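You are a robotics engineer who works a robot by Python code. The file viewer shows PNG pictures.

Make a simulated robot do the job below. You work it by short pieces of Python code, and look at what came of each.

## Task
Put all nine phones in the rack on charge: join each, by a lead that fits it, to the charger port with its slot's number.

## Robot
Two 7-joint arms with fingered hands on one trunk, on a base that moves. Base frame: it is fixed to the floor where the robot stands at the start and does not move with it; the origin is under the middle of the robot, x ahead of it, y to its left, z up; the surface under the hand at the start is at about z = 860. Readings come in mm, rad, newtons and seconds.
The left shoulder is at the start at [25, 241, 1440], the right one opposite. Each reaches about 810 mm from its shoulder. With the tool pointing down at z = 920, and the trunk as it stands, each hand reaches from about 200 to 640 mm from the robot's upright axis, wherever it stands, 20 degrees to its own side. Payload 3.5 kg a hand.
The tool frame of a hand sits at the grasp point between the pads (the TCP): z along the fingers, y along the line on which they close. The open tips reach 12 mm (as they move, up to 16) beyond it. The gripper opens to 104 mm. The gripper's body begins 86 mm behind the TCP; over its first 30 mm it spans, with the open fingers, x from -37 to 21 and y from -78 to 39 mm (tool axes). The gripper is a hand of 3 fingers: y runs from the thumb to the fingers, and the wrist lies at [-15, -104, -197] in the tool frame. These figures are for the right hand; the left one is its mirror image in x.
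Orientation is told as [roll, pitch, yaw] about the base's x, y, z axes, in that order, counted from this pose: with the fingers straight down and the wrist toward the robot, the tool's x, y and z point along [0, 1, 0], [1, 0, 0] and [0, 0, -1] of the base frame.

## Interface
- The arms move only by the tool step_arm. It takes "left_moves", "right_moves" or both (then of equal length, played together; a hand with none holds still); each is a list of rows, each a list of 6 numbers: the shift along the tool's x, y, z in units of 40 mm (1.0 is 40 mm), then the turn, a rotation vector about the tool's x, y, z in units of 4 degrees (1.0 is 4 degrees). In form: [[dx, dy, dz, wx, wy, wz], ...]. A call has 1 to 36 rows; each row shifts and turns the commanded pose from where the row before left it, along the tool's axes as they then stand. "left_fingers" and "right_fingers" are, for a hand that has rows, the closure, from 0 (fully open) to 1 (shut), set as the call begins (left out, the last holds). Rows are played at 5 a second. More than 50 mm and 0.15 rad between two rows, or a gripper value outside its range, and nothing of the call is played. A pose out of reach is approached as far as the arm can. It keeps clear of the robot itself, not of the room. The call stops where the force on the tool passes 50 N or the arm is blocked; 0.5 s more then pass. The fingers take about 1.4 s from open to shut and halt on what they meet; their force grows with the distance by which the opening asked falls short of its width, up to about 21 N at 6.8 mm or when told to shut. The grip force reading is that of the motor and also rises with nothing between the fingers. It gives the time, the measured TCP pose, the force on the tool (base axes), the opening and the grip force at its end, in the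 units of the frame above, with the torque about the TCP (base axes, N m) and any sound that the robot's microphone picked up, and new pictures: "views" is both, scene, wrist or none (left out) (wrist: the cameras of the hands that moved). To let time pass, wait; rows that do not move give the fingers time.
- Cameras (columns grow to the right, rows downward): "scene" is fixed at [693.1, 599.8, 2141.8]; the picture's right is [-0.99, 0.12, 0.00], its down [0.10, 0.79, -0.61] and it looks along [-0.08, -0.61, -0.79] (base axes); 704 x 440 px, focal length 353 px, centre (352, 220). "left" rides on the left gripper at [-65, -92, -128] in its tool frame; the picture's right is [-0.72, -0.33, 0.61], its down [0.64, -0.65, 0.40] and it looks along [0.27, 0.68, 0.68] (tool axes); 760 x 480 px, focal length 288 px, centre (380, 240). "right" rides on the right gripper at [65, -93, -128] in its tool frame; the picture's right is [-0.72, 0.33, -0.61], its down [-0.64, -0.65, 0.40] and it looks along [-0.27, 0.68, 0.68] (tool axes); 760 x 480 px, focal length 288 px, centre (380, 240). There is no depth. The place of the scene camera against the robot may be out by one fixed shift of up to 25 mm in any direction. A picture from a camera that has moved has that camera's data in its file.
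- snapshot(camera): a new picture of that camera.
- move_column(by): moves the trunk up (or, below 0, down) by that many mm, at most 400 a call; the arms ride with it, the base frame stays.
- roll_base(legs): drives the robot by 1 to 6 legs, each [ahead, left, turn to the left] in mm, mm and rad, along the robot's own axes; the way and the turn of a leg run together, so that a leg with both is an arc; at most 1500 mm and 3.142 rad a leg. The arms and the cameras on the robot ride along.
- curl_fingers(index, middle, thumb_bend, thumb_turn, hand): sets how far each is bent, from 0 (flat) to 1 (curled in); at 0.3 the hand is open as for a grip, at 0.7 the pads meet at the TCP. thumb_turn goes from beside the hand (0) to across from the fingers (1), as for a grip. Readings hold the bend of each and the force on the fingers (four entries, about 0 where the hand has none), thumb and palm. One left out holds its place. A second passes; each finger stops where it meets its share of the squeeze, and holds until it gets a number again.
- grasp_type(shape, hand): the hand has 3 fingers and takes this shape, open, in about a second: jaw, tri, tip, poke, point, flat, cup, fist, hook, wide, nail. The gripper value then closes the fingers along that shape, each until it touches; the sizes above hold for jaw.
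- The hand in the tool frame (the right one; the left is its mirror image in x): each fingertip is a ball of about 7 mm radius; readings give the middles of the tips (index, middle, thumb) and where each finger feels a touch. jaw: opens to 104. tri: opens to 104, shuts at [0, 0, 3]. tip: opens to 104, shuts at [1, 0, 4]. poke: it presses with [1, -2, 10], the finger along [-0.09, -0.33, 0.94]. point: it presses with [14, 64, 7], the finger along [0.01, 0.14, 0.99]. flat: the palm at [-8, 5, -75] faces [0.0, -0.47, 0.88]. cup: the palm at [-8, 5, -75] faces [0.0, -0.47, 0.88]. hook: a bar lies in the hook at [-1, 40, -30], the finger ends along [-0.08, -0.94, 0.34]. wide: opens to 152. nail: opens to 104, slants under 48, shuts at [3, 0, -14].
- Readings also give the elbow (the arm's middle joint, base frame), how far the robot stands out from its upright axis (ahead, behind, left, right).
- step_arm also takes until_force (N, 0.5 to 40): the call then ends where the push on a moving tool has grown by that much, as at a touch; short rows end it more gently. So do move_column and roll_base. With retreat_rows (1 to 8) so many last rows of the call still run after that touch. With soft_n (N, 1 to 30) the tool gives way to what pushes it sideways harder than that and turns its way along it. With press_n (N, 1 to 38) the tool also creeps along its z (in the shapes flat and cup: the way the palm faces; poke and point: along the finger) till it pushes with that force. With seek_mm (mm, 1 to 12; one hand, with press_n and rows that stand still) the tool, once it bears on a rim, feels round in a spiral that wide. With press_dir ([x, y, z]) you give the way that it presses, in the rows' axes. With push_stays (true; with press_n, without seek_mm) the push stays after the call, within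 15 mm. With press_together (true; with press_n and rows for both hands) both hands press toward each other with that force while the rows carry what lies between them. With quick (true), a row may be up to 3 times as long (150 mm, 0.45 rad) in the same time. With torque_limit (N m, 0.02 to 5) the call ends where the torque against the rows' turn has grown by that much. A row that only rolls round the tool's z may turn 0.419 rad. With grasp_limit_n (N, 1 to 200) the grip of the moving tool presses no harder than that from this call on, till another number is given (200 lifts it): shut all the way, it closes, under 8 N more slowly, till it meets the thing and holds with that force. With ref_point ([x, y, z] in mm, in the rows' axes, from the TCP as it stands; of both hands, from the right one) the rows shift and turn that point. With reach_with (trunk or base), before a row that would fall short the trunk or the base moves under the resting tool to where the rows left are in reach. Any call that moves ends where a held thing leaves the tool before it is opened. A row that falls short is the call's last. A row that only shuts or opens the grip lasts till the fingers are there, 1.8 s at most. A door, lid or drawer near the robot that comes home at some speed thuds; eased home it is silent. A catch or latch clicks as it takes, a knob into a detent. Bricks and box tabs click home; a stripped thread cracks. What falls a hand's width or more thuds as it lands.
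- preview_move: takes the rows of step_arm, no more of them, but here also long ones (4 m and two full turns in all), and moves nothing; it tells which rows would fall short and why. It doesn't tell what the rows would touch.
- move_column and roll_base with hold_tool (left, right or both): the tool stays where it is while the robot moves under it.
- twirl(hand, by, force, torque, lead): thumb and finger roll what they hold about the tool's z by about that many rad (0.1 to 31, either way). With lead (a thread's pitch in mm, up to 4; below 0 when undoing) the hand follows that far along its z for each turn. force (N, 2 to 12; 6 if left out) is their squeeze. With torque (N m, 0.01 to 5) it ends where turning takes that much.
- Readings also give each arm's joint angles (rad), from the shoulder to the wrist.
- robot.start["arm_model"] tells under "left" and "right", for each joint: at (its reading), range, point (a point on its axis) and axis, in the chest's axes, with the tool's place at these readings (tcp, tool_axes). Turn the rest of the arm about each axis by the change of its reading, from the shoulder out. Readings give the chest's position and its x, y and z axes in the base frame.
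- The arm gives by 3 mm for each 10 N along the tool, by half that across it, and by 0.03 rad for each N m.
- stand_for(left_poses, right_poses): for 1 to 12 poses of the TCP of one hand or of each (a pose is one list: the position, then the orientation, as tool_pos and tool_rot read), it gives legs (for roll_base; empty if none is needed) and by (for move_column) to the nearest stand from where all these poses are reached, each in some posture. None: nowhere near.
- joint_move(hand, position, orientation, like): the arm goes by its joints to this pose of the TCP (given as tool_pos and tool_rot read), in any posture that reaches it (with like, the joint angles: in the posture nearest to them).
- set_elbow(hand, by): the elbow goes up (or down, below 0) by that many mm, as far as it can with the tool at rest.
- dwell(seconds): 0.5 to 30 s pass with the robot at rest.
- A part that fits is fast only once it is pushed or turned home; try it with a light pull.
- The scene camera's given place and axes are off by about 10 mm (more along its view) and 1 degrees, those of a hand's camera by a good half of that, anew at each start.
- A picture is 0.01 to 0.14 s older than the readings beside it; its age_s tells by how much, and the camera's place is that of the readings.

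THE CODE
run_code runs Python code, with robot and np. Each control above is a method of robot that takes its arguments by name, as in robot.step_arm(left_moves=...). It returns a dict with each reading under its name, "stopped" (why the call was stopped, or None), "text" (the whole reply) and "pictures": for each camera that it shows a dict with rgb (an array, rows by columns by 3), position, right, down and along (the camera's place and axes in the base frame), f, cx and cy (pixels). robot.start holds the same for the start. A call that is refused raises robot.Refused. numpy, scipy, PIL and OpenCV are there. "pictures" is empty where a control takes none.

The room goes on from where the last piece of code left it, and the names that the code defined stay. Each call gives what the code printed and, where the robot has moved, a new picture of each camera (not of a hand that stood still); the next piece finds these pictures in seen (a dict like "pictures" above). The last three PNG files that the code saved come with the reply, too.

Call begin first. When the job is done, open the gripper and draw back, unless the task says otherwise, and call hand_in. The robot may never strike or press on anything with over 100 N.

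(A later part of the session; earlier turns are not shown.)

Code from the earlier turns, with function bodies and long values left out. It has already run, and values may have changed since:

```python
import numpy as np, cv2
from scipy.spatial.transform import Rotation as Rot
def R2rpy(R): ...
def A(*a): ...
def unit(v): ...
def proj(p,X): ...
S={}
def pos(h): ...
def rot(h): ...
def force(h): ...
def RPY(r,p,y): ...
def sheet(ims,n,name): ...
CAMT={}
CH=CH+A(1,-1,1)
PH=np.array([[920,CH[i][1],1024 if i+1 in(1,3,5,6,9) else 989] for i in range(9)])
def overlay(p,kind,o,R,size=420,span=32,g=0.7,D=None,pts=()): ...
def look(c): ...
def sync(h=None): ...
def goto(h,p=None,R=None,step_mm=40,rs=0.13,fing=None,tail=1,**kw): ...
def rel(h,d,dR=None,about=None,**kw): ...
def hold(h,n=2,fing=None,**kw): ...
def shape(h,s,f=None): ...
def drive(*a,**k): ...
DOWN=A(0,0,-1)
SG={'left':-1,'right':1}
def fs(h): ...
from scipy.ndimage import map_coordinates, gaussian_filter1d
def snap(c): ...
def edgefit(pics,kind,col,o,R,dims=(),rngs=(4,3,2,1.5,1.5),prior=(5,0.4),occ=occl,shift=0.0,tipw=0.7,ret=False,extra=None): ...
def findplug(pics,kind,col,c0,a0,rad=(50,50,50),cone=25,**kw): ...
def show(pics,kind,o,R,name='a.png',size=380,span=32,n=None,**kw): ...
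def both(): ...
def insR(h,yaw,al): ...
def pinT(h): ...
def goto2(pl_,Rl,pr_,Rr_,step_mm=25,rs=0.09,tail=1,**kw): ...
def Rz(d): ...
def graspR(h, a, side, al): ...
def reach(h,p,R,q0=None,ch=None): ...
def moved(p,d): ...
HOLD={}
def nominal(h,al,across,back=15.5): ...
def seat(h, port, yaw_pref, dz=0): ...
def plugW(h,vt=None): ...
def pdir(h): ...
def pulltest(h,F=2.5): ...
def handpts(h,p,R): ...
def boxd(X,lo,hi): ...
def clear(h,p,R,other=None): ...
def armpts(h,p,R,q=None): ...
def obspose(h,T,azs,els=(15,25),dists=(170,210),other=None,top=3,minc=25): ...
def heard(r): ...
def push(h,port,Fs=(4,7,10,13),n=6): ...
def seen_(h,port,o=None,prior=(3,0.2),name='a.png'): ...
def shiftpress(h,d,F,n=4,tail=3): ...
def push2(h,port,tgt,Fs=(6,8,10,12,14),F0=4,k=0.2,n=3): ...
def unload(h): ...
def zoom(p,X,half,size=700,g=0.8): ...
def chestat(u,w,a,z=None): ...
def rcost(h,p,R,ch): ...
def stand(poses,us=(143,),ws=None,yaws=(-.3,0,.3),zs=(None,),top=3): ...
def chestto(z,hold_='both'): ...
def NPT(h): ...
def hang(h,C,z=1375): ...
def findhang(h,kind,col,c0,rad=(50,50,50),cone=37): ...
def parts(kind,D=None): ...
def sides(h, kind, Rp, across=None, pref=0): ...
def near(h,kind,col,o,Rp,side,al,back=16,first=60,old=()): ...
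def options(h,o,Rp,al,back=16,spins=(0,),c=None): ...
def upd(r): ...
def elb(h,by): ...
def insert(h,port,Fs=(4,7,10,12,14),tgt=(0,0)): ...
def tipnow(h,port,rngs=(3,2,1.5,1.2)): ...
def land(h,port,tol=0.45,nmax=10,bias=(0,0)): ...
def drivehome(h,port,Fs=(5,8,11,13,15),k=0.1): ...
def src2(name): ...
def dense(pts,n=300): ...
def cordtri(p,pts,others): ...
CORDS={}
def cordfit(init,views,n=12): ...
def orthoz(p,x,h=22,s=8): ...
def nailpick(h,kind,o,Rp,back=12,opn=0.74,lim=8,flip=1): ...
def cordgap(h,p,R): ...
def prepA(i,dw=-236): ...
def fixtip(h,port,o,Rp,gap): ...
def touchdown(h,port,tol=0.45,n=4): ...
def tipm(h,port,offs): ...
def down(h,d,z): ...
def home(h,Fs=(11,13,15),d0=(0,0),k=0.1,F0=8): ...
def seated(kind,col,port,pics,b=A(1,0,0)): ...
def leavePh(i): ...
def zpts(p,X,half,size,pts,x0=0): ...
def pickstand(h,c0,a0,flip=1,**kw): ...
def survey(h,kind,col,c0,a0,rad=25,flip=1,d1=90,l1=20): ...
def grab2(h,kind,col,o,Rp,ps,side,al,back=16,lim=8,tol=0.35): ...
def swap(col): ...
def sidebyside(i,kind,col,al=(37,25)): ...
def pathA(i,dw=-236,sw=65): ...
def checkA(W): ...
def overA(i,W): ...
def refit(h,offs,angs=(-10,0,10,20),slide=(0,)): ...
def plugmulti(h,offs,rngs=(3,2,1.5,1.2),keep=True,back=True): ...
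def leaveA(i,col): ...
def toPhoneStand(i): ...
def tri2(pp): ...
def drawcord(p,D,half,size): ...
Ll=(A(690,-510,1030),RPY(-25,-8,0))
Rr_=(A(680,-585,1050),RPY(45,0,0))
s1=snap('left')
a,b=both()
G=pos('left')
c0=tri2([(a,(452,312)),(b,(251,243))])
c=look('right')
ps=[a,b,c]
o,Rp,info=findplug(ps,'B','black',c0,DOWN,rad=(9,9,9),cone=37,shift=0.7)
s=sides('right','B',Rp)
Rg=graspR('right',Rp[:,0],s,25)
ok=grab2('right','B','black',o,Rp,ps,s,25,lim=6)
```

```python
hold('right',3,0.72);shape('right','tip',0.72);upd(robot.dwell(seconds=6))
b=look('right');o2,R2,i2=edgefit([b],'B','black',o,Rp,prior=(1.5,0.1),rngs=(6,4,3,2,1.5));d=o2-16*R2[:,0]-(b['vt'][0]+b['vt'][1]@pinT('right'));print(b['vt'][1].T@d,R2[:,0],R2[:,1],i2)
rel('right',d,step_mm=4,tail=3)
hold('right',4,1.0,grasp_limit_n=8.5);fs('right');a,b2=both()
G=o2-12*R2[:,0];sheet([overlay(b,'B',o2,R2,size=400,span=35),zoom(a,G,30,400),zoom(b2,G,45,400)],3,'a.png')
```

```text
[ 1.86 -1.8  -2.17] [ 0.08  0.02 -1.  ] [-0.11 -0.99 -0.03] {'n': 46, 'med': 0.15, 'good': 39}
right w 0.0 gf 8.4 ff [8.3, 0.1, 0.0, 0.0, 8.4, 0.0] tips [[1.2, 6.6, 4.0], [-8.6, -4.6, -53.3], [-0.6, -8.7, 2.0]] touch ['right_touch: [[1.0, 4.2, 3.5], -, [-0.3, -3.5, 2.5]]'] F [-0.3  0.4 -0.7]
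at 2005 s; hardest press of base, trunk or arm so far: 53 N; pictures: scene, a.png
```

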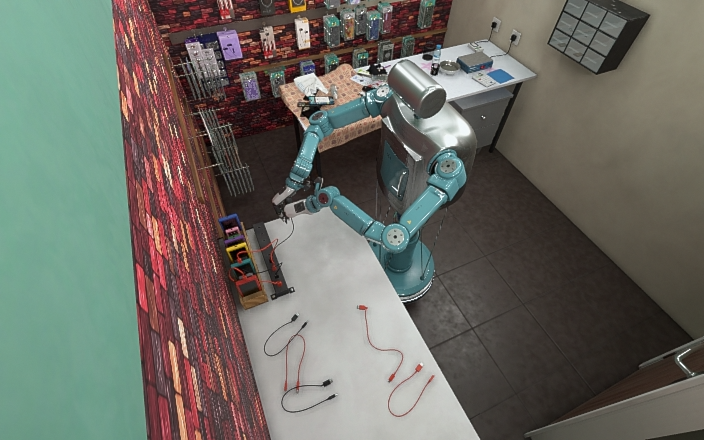

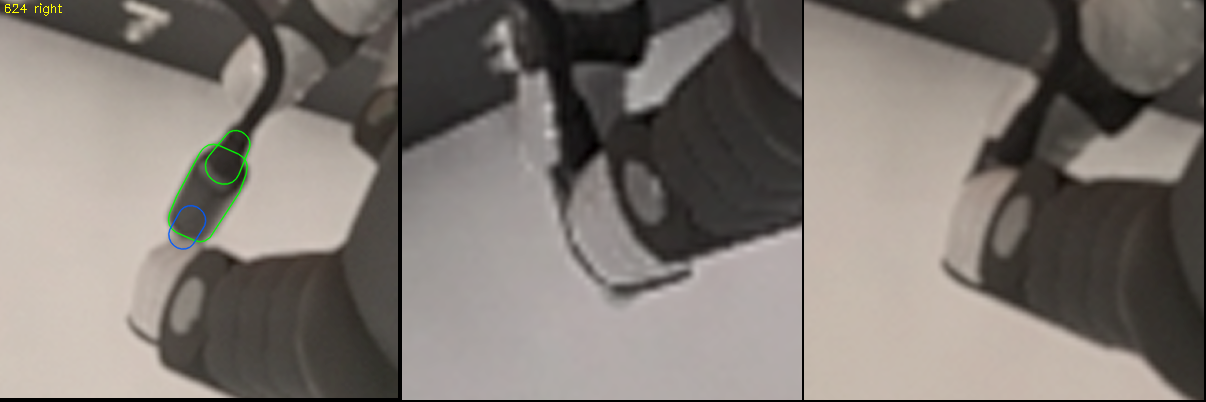

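```python
def tipsep(h):
    T=np.array(S[h+'_fingertips']);return np.linalg.norm(T[0]-T[2])
o_,R_=o2,R2
for back in(14,12,15):
    hold('right',3,0.72);upd(robot.dwell(seconds=5))
    a,b=both();o_,R_,i2=edgefit([a,b],'B','black',o_,R_,prior=(2,0.1),rngs=(6,4,3,2,1.5),shift=0.5)
    sd=sides('right','B',R_);Rg=graspR('right',R_[:,0],sd,25);dR=Rg@b['vt'][1].T;G=b['vt'][0]+b['vt'][1]@pinT('right');d=o_-back*R_[:,0]-G
    rel('right',d,dR,about=G,step_mm=4,rs=0.04,tail=3)
    hold('right',4,1.0,grasp_limit_n=8.5);print(back,d,R_[:,0],i2,round(tipsep('right'),1));fs('right')
    if tipsep('right')>16.2:break
```

```text
grasp yaw -16
14 [-0.78  1.42 -2.73] [ 0.07  0.03 -1.  ] {'n': 83, 'med': 0.08, 'good': 83, 'sh': [[-0.0, 0.0], [0.0, 0.0]]} 13.3
right w 0.0 gf 8.3 ff [7.9, 0.0, 0.0, 0.0, 7.9, 0.1] tips [[2.0, 4.5, 4.4], [-7.8, -4.3, -53.5], [-1.4, -8.0, 1.6]] touch ['right_touch: [[1.3, 1.8, 4.1], -, [-1.5, -6.3, 2.0]]'] F [-0.5 -0.1  0. ]
grasp yaw -18
12 [ 0.64 -0.53 -4.3 ] [ 0.06  0.03 -1.  ] {'n': 79, 'med': 0.11, 'good': 74, 'sh': [[-0.2, -0.1], [0.1, 0.2]]} 13.2
right w 0.2 gf 8.5 ff [8.0, 0.1, 0.1, 0.0, 8.0, 0.0] tips [[1.4, 3.9, 4.0], [-8.2, -4.6, -57.1], [-0.9, -9.0, 2.7]] touch ['right_touch: [[2.1, 1.8, 4.1], -, [-0.1, -6.5, 2.8]]'] F [-0.5 -0.4 -0.1]
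grasp yaw -21
15 [ 0.7  -0.57  2.76] [ 0.05  0.02 -1.  ] {'n': 62, 'med': 0.06, 'good': 62, 'sh': [[0.0, -0.0], [0.0, 0.0]]} 10.2
right w 0.0 gf 8.8 ff [0.0, 0.0, 0.0, 0.0, 0.0, 0.0] tips [[1.9, 4.1, 3.5], [-8.7, -4.1, -51.1], [0.2, -5.9, 2.6]] touch [] F [-0.8 -0.6  0. ]
at 2038 s; hardest press of base, trunk or arm so far: 53 N; pictures: scene, right
```

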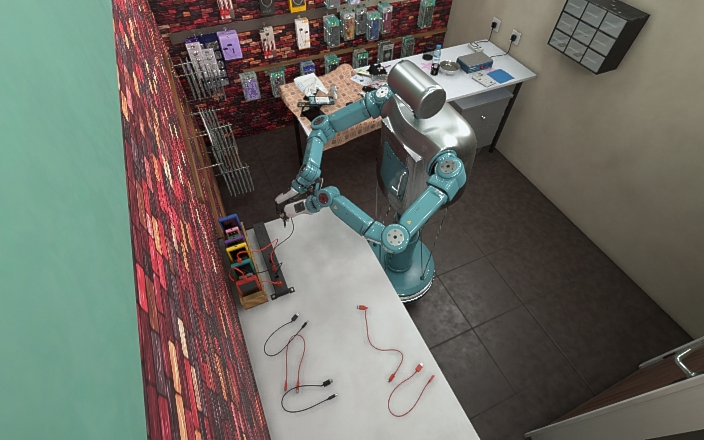

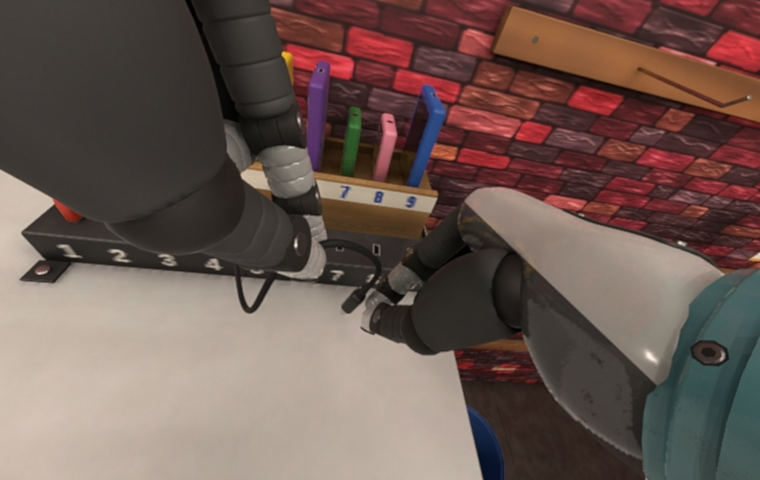

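```python
hold('right',3,0.72);rel('right',(10,-55,20),step_mm=10,tail=0)
c0=o_+A(0,0,12)
goto('right',c0+A(40,-95,5),RPY(25,0,30),step_mm=15,tail=4);upd(robot.dwell(seconds=6));a,c=both()
goto('right',c0+A(0,-90,5),RPY(25,0,0),step_mm=15,tail=4);ps=[a,c,look('right')]
o,Rp,info=findplug(ps,'B','black',c0,DOWN,rad=(15,15,12),cone=37,shift=0.7);print(o,Rp[:,0],Rp[:,1],info)
s=sides('right','B',Rp,pref=25);Rg=graspR('right',Rp[:,0],s,25);print(np.degrees(R2rpy(Rg)).round(),round(clear('right',o-16*Rp[:,0],Rg,handpts('left',pos('left'),rot('left')))),reach('right',o-16*Rp[:,0],Rg))
show(ps,'B',o,Rp,size=400,span=35)
```

```text
[ 706.18 -550.71  941.22] [ 0.05  0.06 -1.  ] [ 0.75 -0.66 -0.  ] {'n': 199, 'med': 0.08, 'good': 199, 'sh': [[0.5, -0.3], [-0.3, -0.0], [-0.1, -0.0]], 'alt': [199, 198], 'coarse': 0.95}
grasp yaw 49
[25. -4. 49.] 22 {'e': 0.0, 'mg': 0.58, 'j': 1, 'q': array([ 1.27,  0.18, -1.09,  0.64,  1.77, -1.06, -0.55]), 'el': array([ 436., -787., 1157.]), 'wr': array([ 701., -704., 1121.])}
at 2054 s; hardest press of base, trunk or arm so far: 53 N; pictures: scene, right, a.png
```

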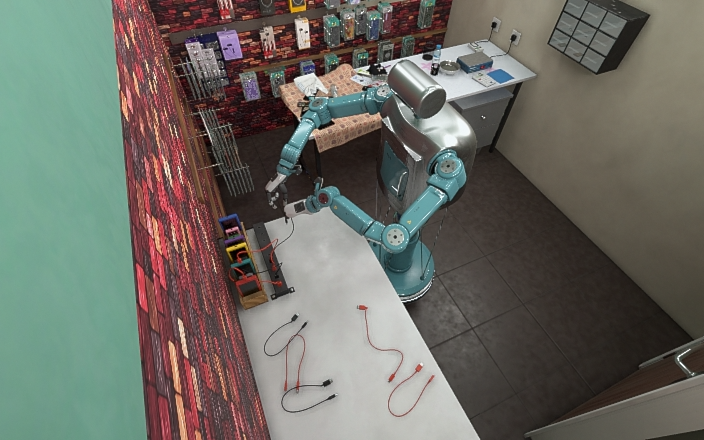

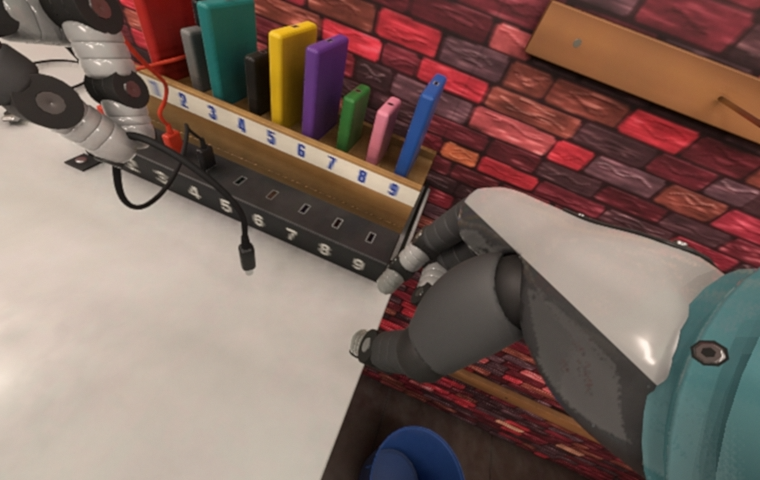

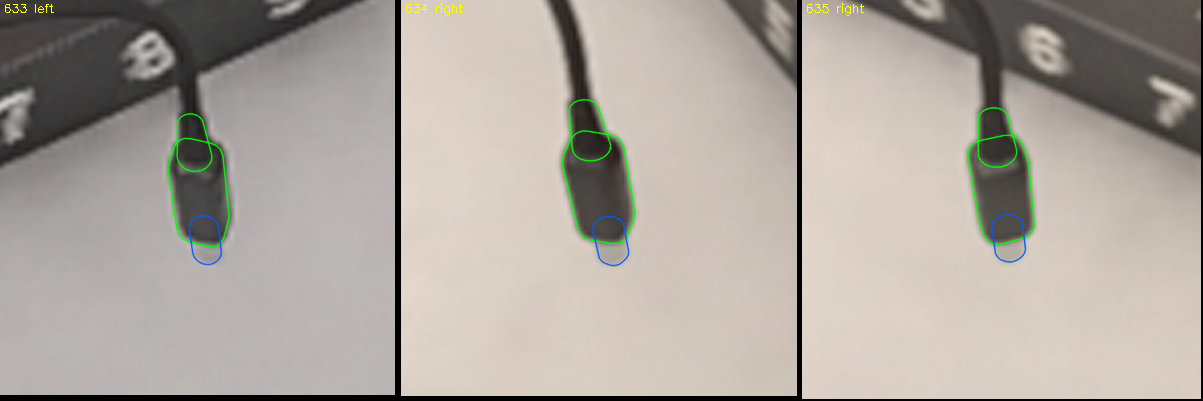

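```python
ok=grab2('right','B','black',o,Rp,ps,s,22,back=15.5,lim=6);print(ok,tipsep('right'))
```

```text
views {'n': 331, 'med': 0.09, 'good': 330, 'sh': [[0.7, -0.5], [-0.5, -0.1], [-0.0, -0.0], [-0.3, 0.0], [0.3, 0.1]]}
off [9.38 2.07 4.69] moved [-0.2  0.2 -0.1] {'n': 69, 'med': 0.06, 'good': 69}
off [ 0.09 -0.06 -0.41] moved [ 0.2  0.  -0.2] {'n': 51, 'med': 0.08, 'good': 51}
right w 2.7 gf 3.0 ff [3.1, 0.1, 0.1, 0.0, 3.0, 0.1] tips [[1.3, 10.1, 5.5], [-9.0, -3.2, -53.1], [0.2, -10.4, 3.4]] touch ['right_touch: [[0.3, 4.7, 4.2], -, [0.1, -3.9, 3.2]]'] F [-0.8  0.7  1. ]
right w 4.0 gf 5.8 ff [6.4, 0.0, 0.0, 0.0, 6.3, 0.0] tips [[0.7, 9.1, 3.8], [-9.0, -2.5, -58.0], [-0.2, -9.3, 3.6]] touch ['right_touch: [[0.7, 4.7, 3.9], -, [0.7, -3.7, 3.1]]'] F [ 0.1  0.4 -0.2]
True 18.423083346714794
at 2064 s; hardest press of base, trunk or arm so far: 53 N; pictures: scene, right, a.png
```

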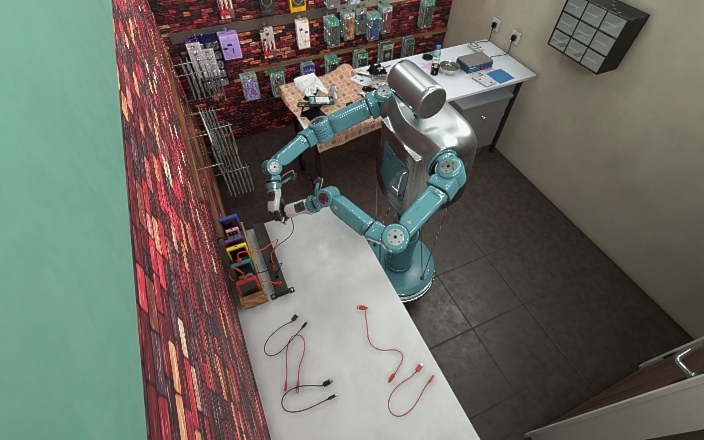

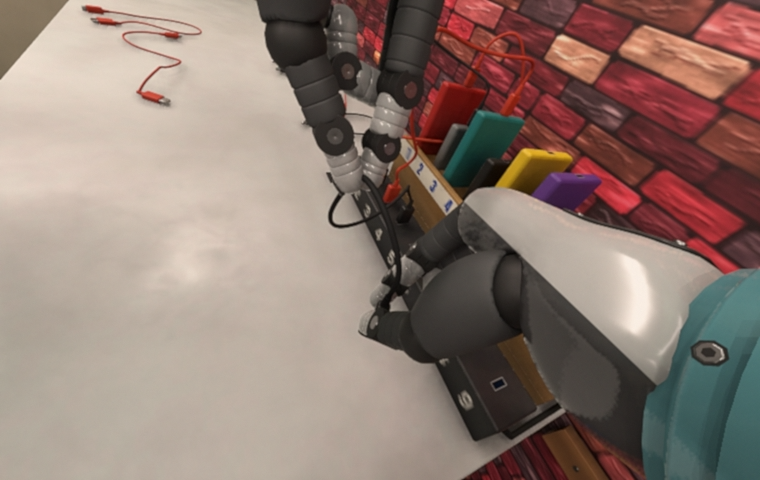

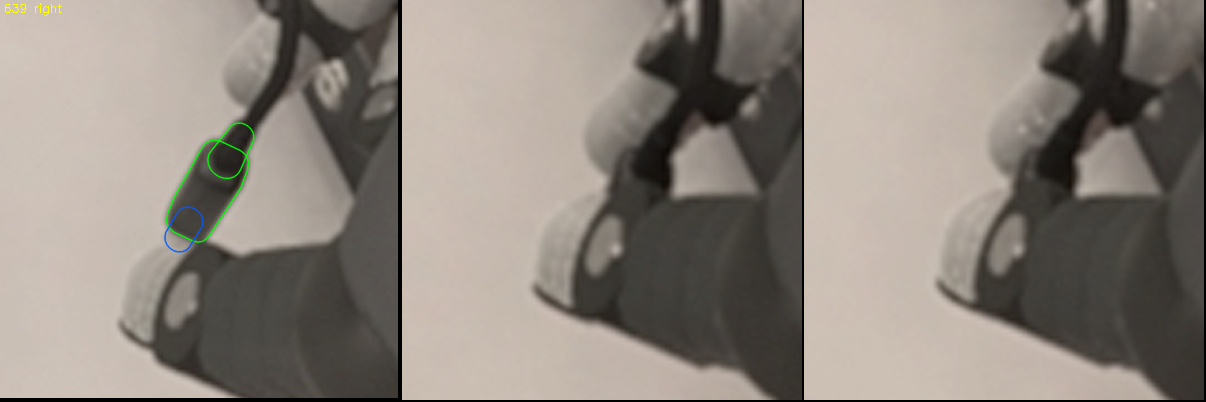

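```python
hold('left',3,0.70);sync('left');rel('left',-rot('left')[:,2]*50,step_mm=10,until_force=3)
goto2((650,-430,1040),RPY(-35,0,0),(700,-570,1010),insR('right',0,22),step_mm=12,rs=0.07,tail=2)
o0,R0_=nominal('right',22,'W',15.5);HOLD['right']=dict(kind='B',col='black',o=o0,R=R0_)
o,Rp,ps=refit('right',[(0,0,0),(10,0,-70),(35,-10,-50)],angs=(-8,0,8));fs('right')
show(ps,'B',o,Rp,size=350,span=28)
```

```text
right al 25.5 tilt_y -2.2 pinch in plug [-14.44  -0.45  -3.25] {'n': 119, 'med': 0.23, 'good': 103} [(103, 8), (102, 0), (53, -8)]
right w 3.1 gf 5.9 ff [6.6, 0.0, 0.1, 0.0, 6.6, 0.0] tips [[0.7, 9.1, 3.8], [-9.1, -1.8, -58.6], [1.2, -9.0, 2.8]] touch ['right_touch: [[1.3, 4.4, 3.9], -, [0.4, -3.8, 2.9]]'] F [-0.6 -0.9  0.2]
at 2076 s; hardest press of base, trunk or arm so far: 53 N; pictures: scene, right, left, a.png
```

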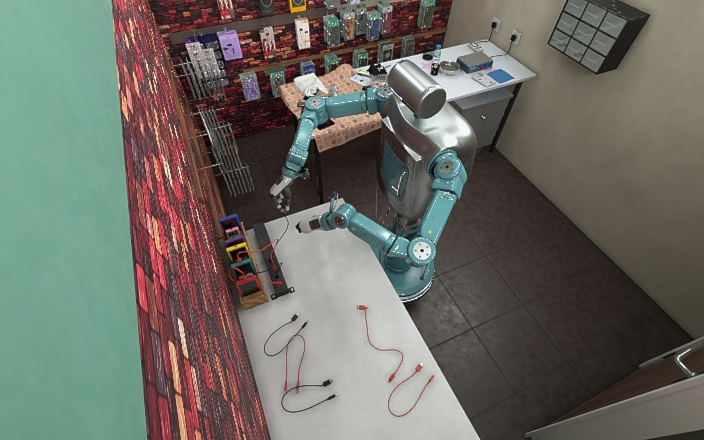

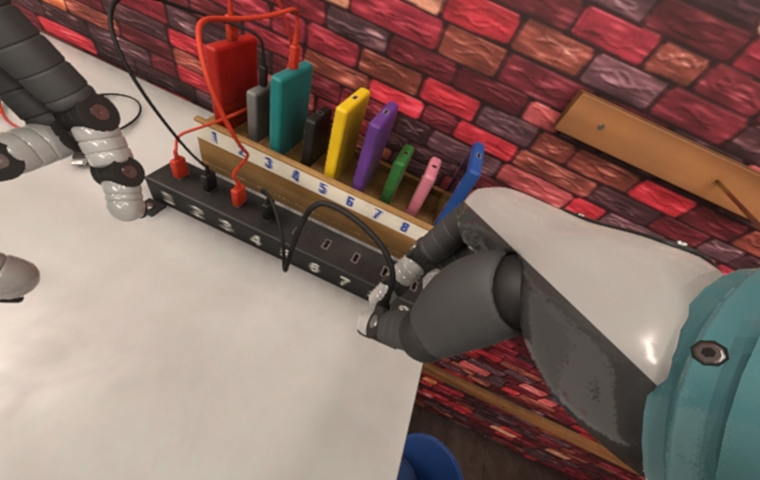

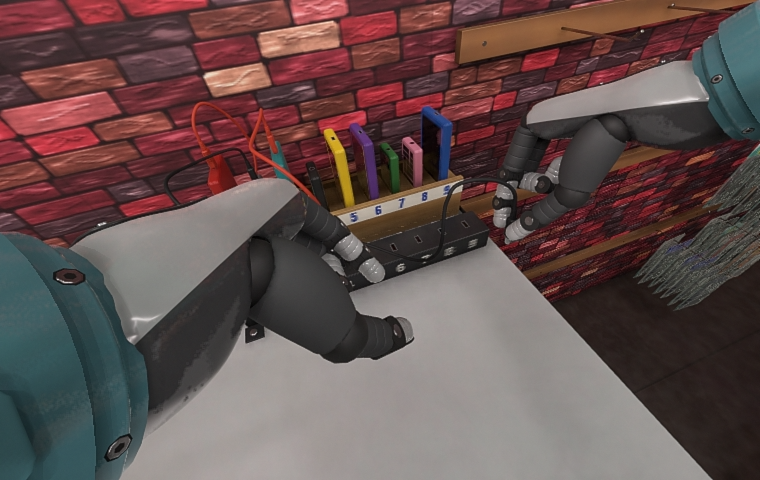

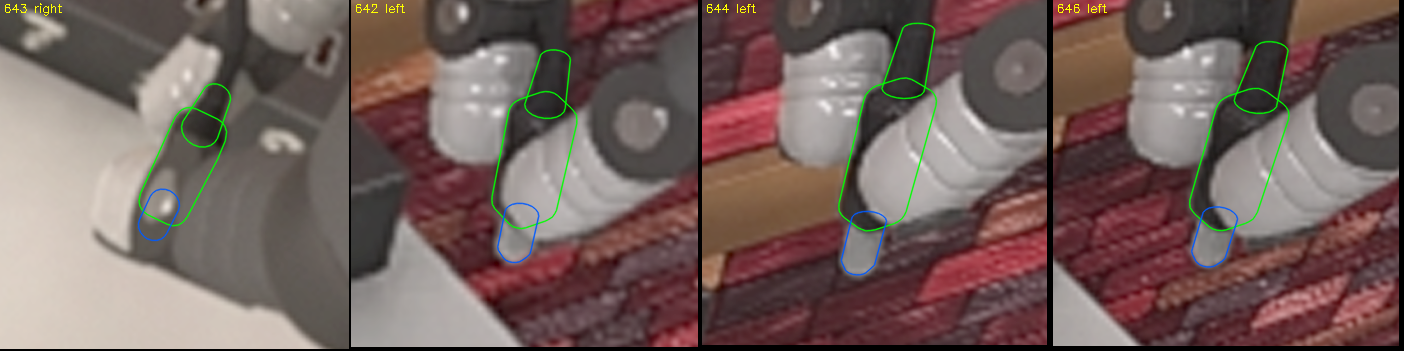

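```python
code='''
def obspose(h,T,azs,els=(15,25),dists=(170,210),other=None,top=3,minc=25,offs=((0,0,0),)):
    t,Rc=CAMT[h];out=[];m=SG[h]
    CP=np.vstack([dense(c,60) for c in CORDS.values()])
    if other is not None:other=(np.vstack([other[0],CP]),np.r_[other[1],np.full(len(CP),2.)])
    for az in azs:
      for el in els:
        for D in dists:
          v=-A(np.cos(np.radians(el))*np.cos(np.radians(az)),np.cos(np.radians(el))*np.sin(np.radians(az)),np.sin(np.radians(el)));C=T-v*D
          rel_=CP-T;al=rel_@-v;los=np.linalg.norm(rel_+al[:,None]*v,axis=1)[(al>5)&(al<D)];los=los.min() if len(los) else 50
          for px in((-190,-80),(-120,-130),(-220,40),(-260,-60)):
            dc=Rc@unit([px[0]*m,px[1],287.7]);R1=Rot.align_vectors([v],[dc])[0].as_matrix()
            for ro in range(0,360,20):
                R=Rot.from_rotvec(v*np.radians(ro)).as_matrix()@R1;p=C-R@t
                dev=np.linalg.norm(Rot.from_matrix(R@RPY(25*m,-15,0).T).as_rotvec())
                if dev>1.15:continue
                c=min(clear(h,p+A(*d),R,other) for d in offs)
                if c>minc:out.append((D/100+dev*.6-min(c,50)/100+max(0,15-los)*.08,az,el,D,c,p,R,los))
    out.sort(key=lambda x:x[0]);res=[]
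    for o in out[:60]:
        r=reach(h,o[5],o[6])
        if r['e']<0.5 and r['mg']>0.15 and r['el'][2]>1000:
            res.append(o[5:7]);print('obs az,el,D',o[1:4],'clear',round(o[4]),'los',round(o[7]),o[5].round(),np.degrees(R2rpy(o[6])).round(),r['mg'],r['el'])
            if len(res)>=top:break
    return res
CORDS[1]=np.array([CH[0]+A(0,0,33),(830,-310,945),(880,-322,950),(930,-325,975),(968,-322,1040),(955,-312,1090),(925,-306,1085),PH[0]+A(0,0,33)],float)
'''
open('lib49.py','w').write(code);exec(code)
i=3;w=CH[i][1]
goto2((600,-300,1060),RPY(-25,-10,0),(745,w-140,1050),insR('right',0,24),step_mm=15,rs=0.07)
drive(143,w+25,0.22,hold_tool='right');chestto(1170)
p,R=seat('right',PH[i],0,65)
goto('right',(810,-490,1095),R,step_mm=12,tail=0);goto('right',(885,-440,1095),R,step_mm=12,tail=0);goto('right',p,R,step_mm=8,tail=2,until_force=2.5);fs('right')
p5,R5=seat('right',PH[i],0,10)
OB=obspose('left',PH[i]+A(0,0,10),(150,160,170,180),els=(15,25,35),dists=(220,260,300),other=armpts('right',p5,R5),top=6)
```

```text
right w 3.5 gf 6.1 ff [6.7, 0.1, 0.0, 0.0, 6.8, 0.1] tips [[0.7, 9.1, 3.8], [-9.1, -1.8, -58.6], [1.0, -8.7, 3.0]] touch ['right_touch: [[1.4, 5.0, 3.5], -, [1.7, -4.1, 3.4]]'] F [-0.3 -0.9  0.5]
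obs az,el,D (150, 15, 260) clear 39 los 23 [ 864. -241.  991.] [-28. -34.  19.] 0.6 [ 428.  -48. 1036.]
obs az,el,D (150, 25, 260) clear 31 los 23 [ 857. -244. 1002.] [-24. -22.  19.] 0.6 [ 448.  -44. 1096.]
obs az,el,D (160, 15, 260) clear 29 los 41 [ 834. -254.  991.] [-28. -34.  29.] 0.59 [ 429.  -53. 1036.]
obs az,el,D (160, 25, 260) clear 26 los 17 [ 824. -260.  997.] [-26. -21.  31.] 0.57 [ 449.  -53. 1087.]
obs az,el,D (150, 15, 260) clear 29 los 23 [ 878. -241. 1035.] [ -9. -46.   1.] 0.6 [ 435.  -47. 1053.]
obs az,el,D (150, 25, 300) clear 59 los 23 [ 825. -226. 1019.] [-24. -22.  19.] 0.71 [ 432.  -15. 1081.]
at 2092 s; hardest press of base, trunk or arm so far: 53 N; pictures: scene, right, left
```

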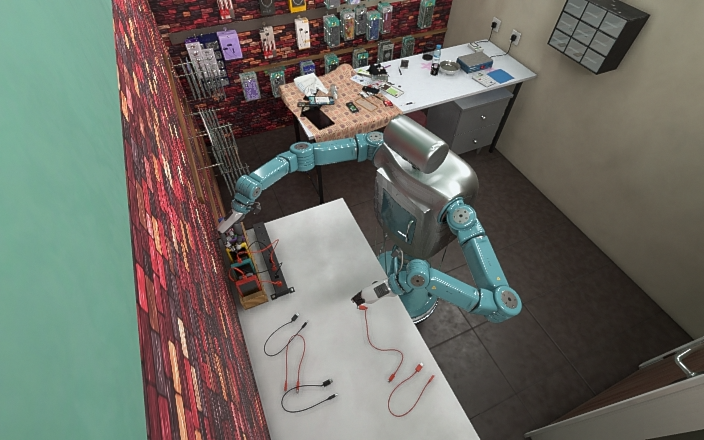

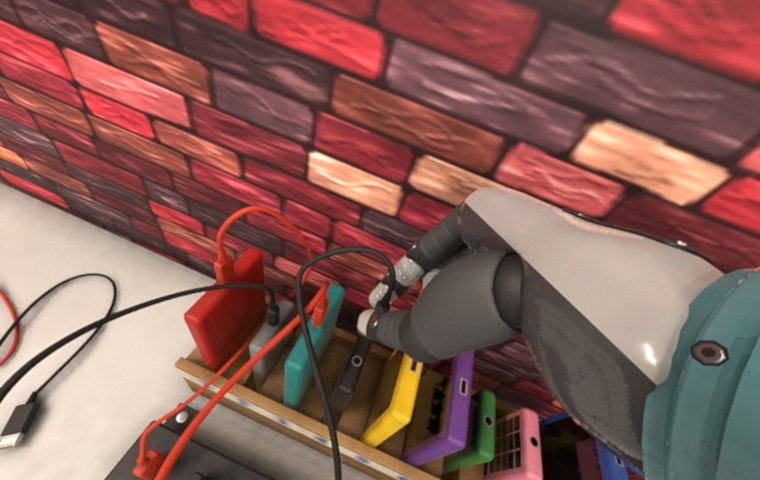

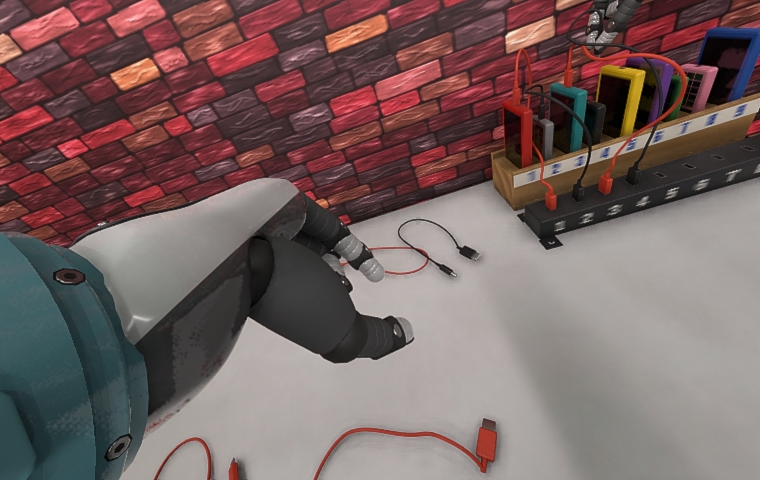

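```python
goto('left',(700,-130,1030),RPY(-25,-20,15),step_mm=30,tail=0);goto('left',OB[2][0]+A(-20,50,10),OB[2][1],step_mm=20,tail=0);goto('left',*OB[2],step_mm=10,tail=1,until_force=3)
p,R=seat('right',PH[i],0,30);r=goto('right',p,R,step_mm=5,tail=3,until_force=2);print(force('right'))
OFF=[(0,0,0),(5,15,45),(30,25,0)]
for d in OFF:print(cordgap('left',pos('left')+A(*d),rot('left')),round(clear('left',pos('left')+A(*d),rot('left'))))
o,Rp,ps=refit('right',OFF,angs=(-8,0,8));print(o-PH[i],Rp[:,0]);fs('right')
show(ps,'B',o,Rp,size=350,span=36,pts=[PH[i]])
```

```text
[-0.55 -0.46 -0.2 ]
{2: 29, 3: 76, 1: 44} 38
{2: 35, 3: 88, 1: 85} 62
{2: 41, 3: 71, 1: 67} 49
right al 25.8 tilt_y -3.2 pinch in plug [-14.76  -0.89  -3.71] {'n': 211, 'med': 0.23, 'good': 159} [(159, 0), (158, -8), (157, 8)]
[ 0.39  0.6  29.58] [-0.02 -0.01 -1.  ]
right w 3.9 gf 6.1 ff [5.9, 0.0, 0.0, 0.0, 6.0, 0.0] tips [[0.7, 9.1, 3.8], [-9.1, -1.8, -58.6], [1.2, -9.7, 3.2]] touch ['right_touch: [[1.0, 4.2, 4.0], -, [0.3, -4.6, 3.4]]'] F [ 0.3 -0.4 -0.7]
at 2106 s; hardest press of base, trunk or arm so far: 53 N; pictures: scene, right, left, a.png
```

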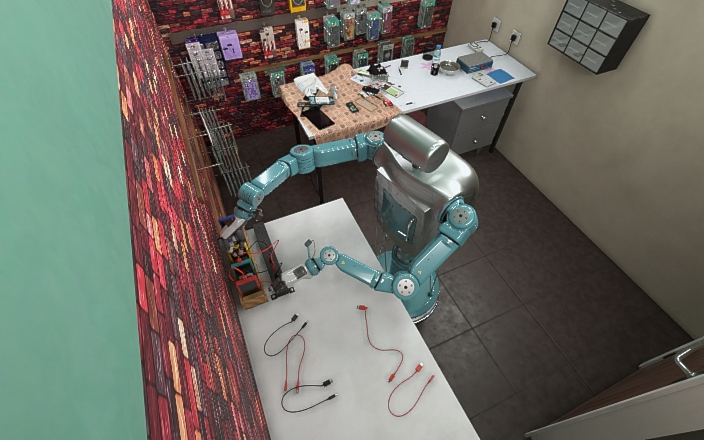

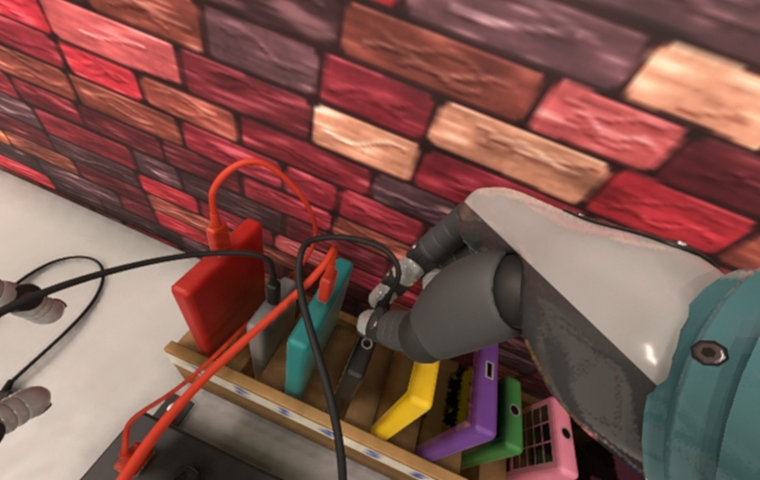

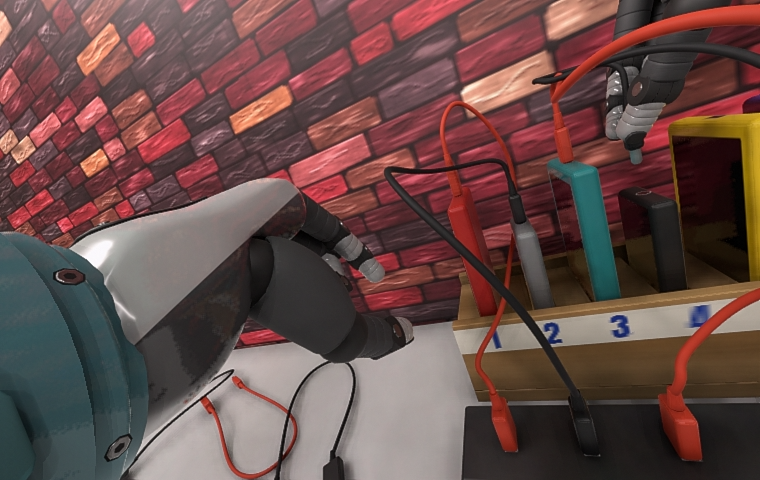

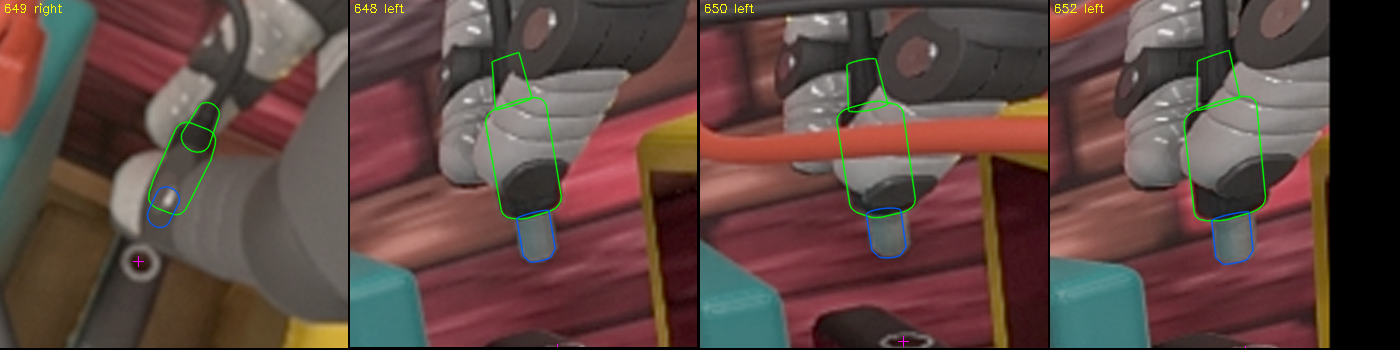

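```python
code='''
def findround(p,X,r=2.9,rng=2.5):
    g=p['rgb'].astype(np.float32).mean(2);th=np.linspace(0,2*np.pi,24,endpoint=False);C=np.c_[np.cos(th),np.sin(th),0*th];best=(-1e9,)
    for du in np.arange(-rng,rng+.01,.1):
        for dw in np.arange(-rng,rng+.01,.1):
            c=X+A(du,dw,0);f=lambda k:map_coordinates(g,proj(p,c+C*k).T[::-1],order=1);s=(f(r+0.9)-f(r-0.9)).mean()
            if s>best[0]:best=(s,c)
    return best[1],round(float(best[0]),1)
'''
open('lib50.py','w').write(code);exec(code)
print([(findround(p,PH[i])[0]-PH[i],findround(p,PH[i])[1]) for p in ps])
rel('right',(-0.3,-0.4,-10),step_mm=3,tail=1,until_force=2)
o,Rp=plugW('right',look('right')['vt']);fixtip('right',PH[i],o,Rp,4.0)
e,o,Rp,ps=tipm('right',PH[i],OFF);show(ps,'B',o,Rp,size=450,span=24,pts=[PH[i]]);fs('right')
```

```text
[(array([ 0. , -0.3,  0. ]), 49.6), (array([-0.7, -0.1,  0. ]), 29.2), (array([-0.4, -0.1,  0. ]), 39.3), (array([-0.4, -0.1,  0. ]), 32.9)]
  vt scatter [[0.0, -0.0, -0.1], [-0.0, -0.1, 0.1], [0.0, 0.1, 0.0]] own nloc 149 vt-pos [-1.   0.7  0.3]
tip [ 0.17 -1.05  3.44] axis [0.01 0.  ] b [1.   0.08] good 151 / 182 dpin [-0.5, 0.6, 0.3] F [-0.5  0.4  0.1]
right w 3.1 gf 5.9 ff [6.0, 0.1, 0.0, 0.0, 6.0, 0.0] tips [[0.7, 9.1, 3.8], [-9.1, -1.8, -58.6], [0.3, -10.0, 3.4]] touch ['right_touch: [[0.9, 3.7, 3.8], -, [1.1, -4.8, 2.7]]'] F [-0.5  0.4  0.1]
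at 2113 s; hardest press of base, trunk or arm so far: 53 N; pictures: scene, right, a.png
```

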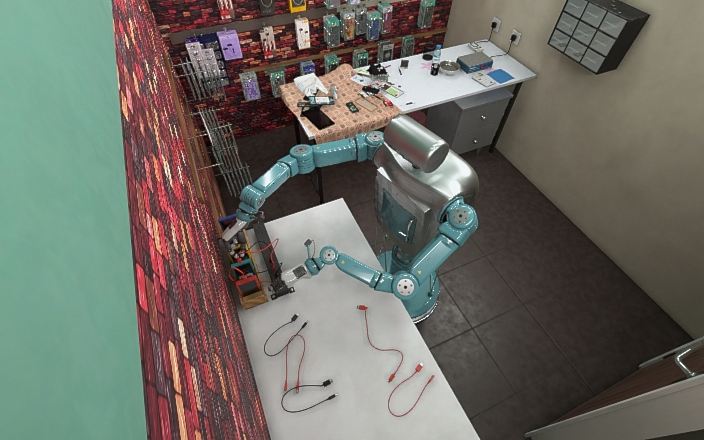

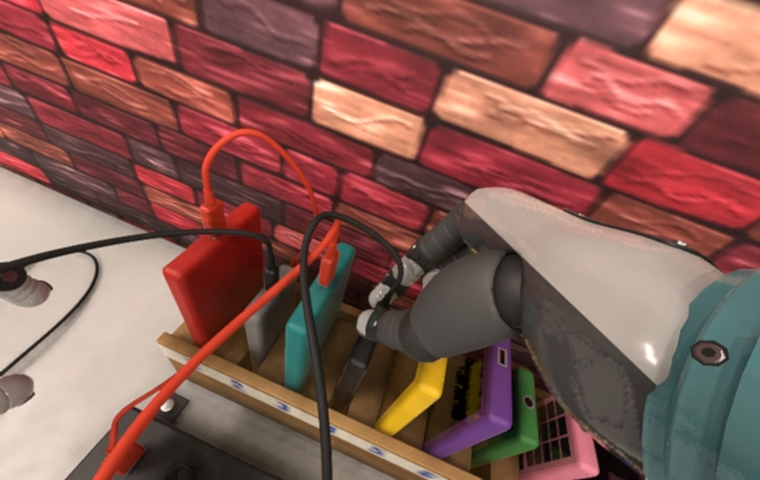

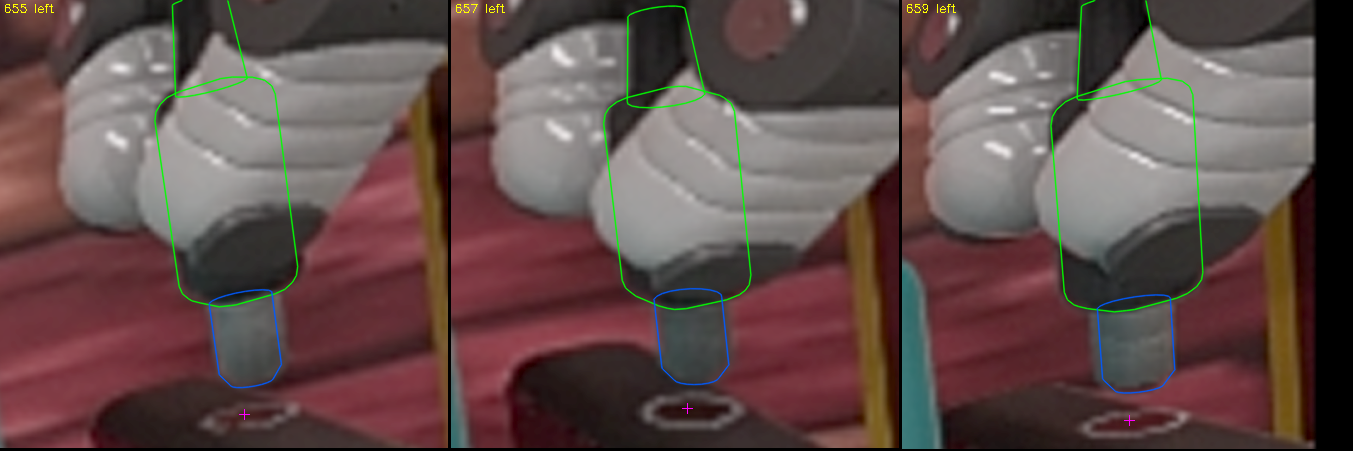

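```python
i=3;port=PH[3]+A(-.4,-.15,0)
rel('right',A(-.55,.9,-1.2),step_mm=1,tail=3)
e,o,Rp,ps=tipm('right',port,OFF)
show(ps,'B',o,Rp,size=380,span=40,pts=[port])
```

```text
vt scatter [[0.0, -0.0, -0.0], [-0.1, 0.0, -0.0], [0.1, -0.0, 0.1]] own nloc 149 vt-pos [0.1 1.2 0.2]
tip [-1.64  0.39  3.31] axis [-0.01  0.02] b [1.   0.04] good 163 / 223 dpin [1.3, -1.7, -0.6] F [-0.2 -0.4 -0.2]
at 2118 s; hardest press of base, trunk or arm so far: 53 N; pictures: scene, a.png
```

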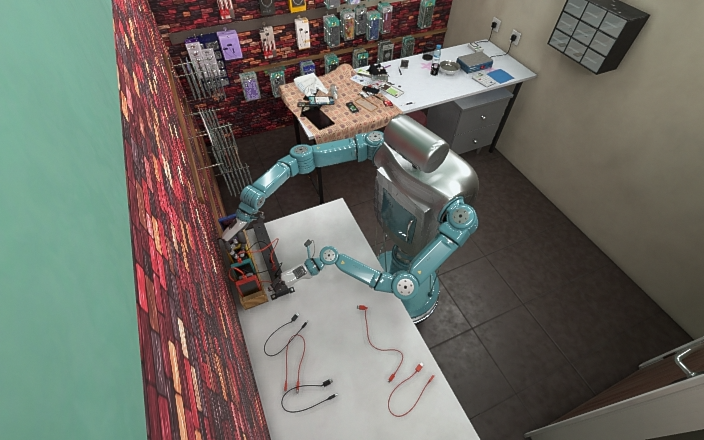

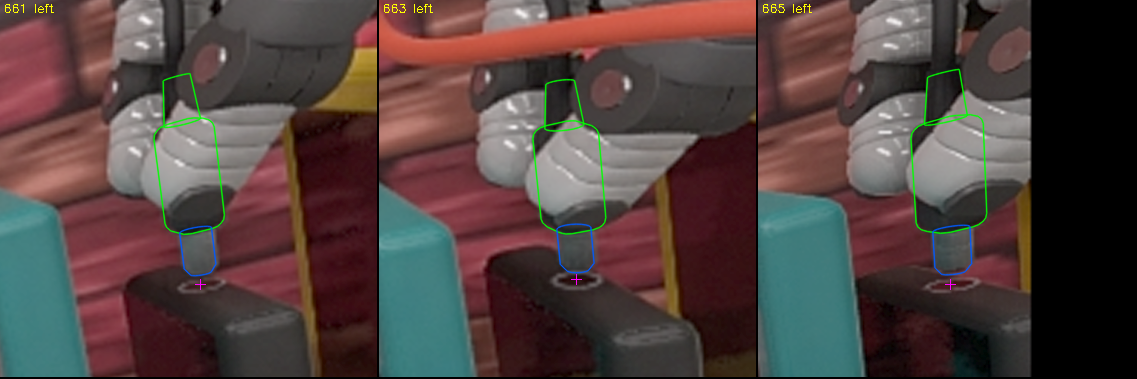

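```python
down('right',-e*0.75,e[2])
e,o,Rp,ps=tipm('right',port,OFF)
show(ps,'B',o,Rp,size=380,span=40,pts=[port])
```

```text
vt scatter [[-0.1, 0.2, 0.3], [0.1, -0.1, -0.1], [-0.0, -0.1, -0.2]] own nloc 156 vt-pos [-0.5  1.1  0.2]
tip [-1.    0.07 -1.87] axis [-0.05 -0.04] b [1.   0.03] good 108 / 162 dpin [0.0, 0.3, -0.5] F [0.8 0.2 2.6]
at 2127 s; hardest press of base, trunk or arm so far: 53 N; pictures: scene, right, a.png
```

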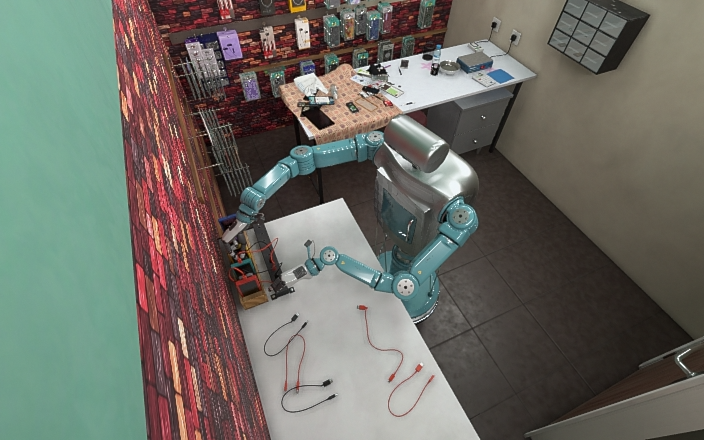

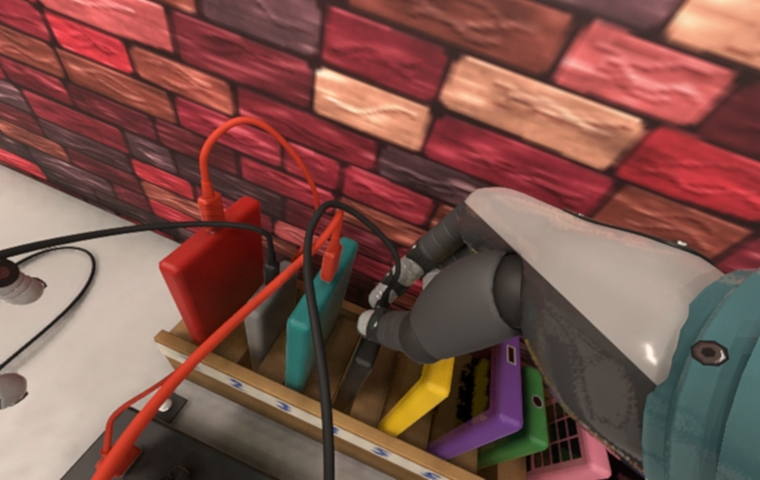

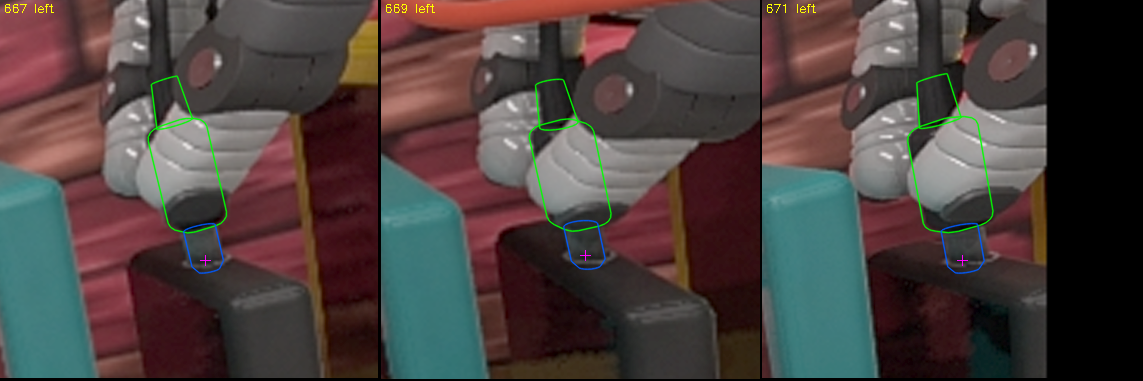

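```python
hold('right',2,1.0,grasp_limit_n=8,press_n=2.5,press_dir=pdir('right'))
ok=home('right',Fs=(5,8),F0=2.5,d0=(-0.4,-0.4));fs('right') 
e,o,Rp,ps=tipm('right',port,OFF)
show(ps,'B',o,Rp,size=380,span=40,pts=[port]);print(ok,tipsep('right'))
```

```text
push 5 F [-0.2  0.5  5.1] pos [ 921.9 -419.2 1011. ] None
push 8 F [0.4 1.1 7.2] pos [ 921.3 -418.5 1008.5] None
right w 1.3 gf 8.6 ff [9.0, 0.0, 0.1, 0.1, 9.0, 0.1] tips [[0.7, 9.1, 3.8], [-9.1, -1.8, -58.6], [0.8, -8.9, 3.1]] touch ['right_touch: [[1.4, 4.0, 4.6], -, [0.6, -5.2, 3.5]]'] F [0.4 1.1 7.2]
  vt scatter [[0.0, -0.0, 0.1], [-0.0, -0.0, 0.0], [-0.0, 0.0, -0.1]] own nloc 158 vt-pos [-0.2 -0.1  1.4]
tip [-1.72 -0.69 -3.6 ] axis [-0.07 -0.08] b [1.   0.03] good 116 / 134 dpin [0.9, 0.1, -0.2] F [ 1.  -0.2  6.7]
False 18.01388353465182
at 2135 s; hardest press of base, trunk or arm so far: 53 N; pictures: scene, a.png
```

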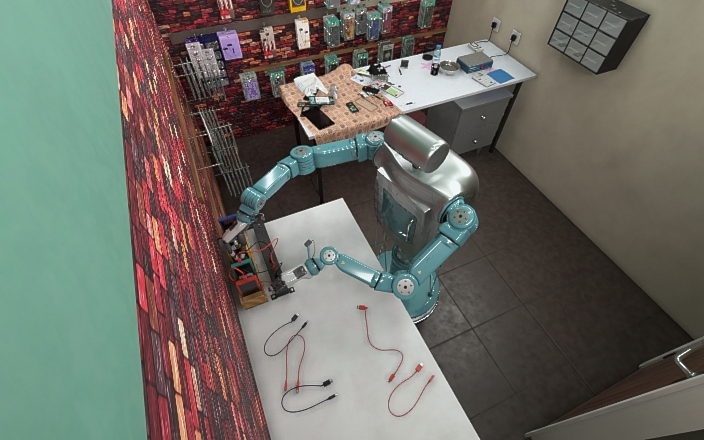

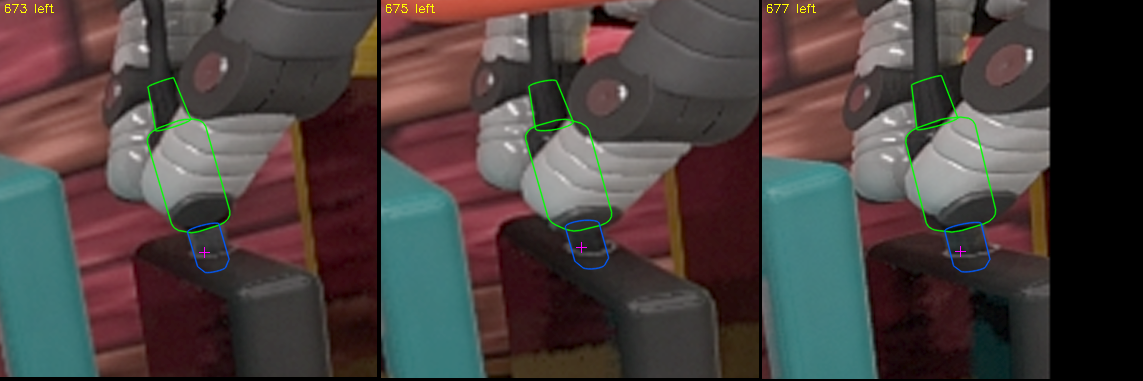

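```python
ok=home('right',Fs=(9,11,13),F0=8,d0=Rp[:2,0]*15);fs('right') 
e,o,Rp,ps=tipm('right',port,OFF)
show(ps,'B',o,Rp,size=380,span=40,pts=[port]);print(ok,tipsep('right'))
```

```text
push 9 F [1.2 1.2 8.8] pos [ 919.9 -418.8 1009.1] None
push 11 F [0.3 0.4 9.7] pos [ 919.7 -419.7 1008.5] None
push 13 F [-0.1  1.  11.4] pos [ 921.2 -420.1  999.6] None
right w 1.4 gf 7.9 ff [8.7, 0.0, 0.0, 0.1, 12.5, 0.2] tips [[1.3, 7.1, 3.5], [-9.1, -1.8, -58.6], [0.9, -7.3, 1.6]] touch ['right_touch: [[2.4, 5.7, 4.2], -, [-0.6, -6.4, 4.9]]'] F [-0.1  1.  11.4]
  vt scatter [[-0.2, 0.3, -0.1], [-0.1, -0.2, 0.1], [0.2, -0.1, 0.0]] own nloc 148 vt-pos [-1.2  0.5 -0.2]
tip [ -1.53  -1.63 -12.32] axis [ 0.01 -0.09] b [1.   0.01] good 15 / 23 dpin [1.3, -0.6, -1.0] F [-0.3  0.4 11.9]
False 13.81050324933889
at 2145 s; hardest press of base, trunk or arm so far: 53 N; pictures: scene, right, a.png
```

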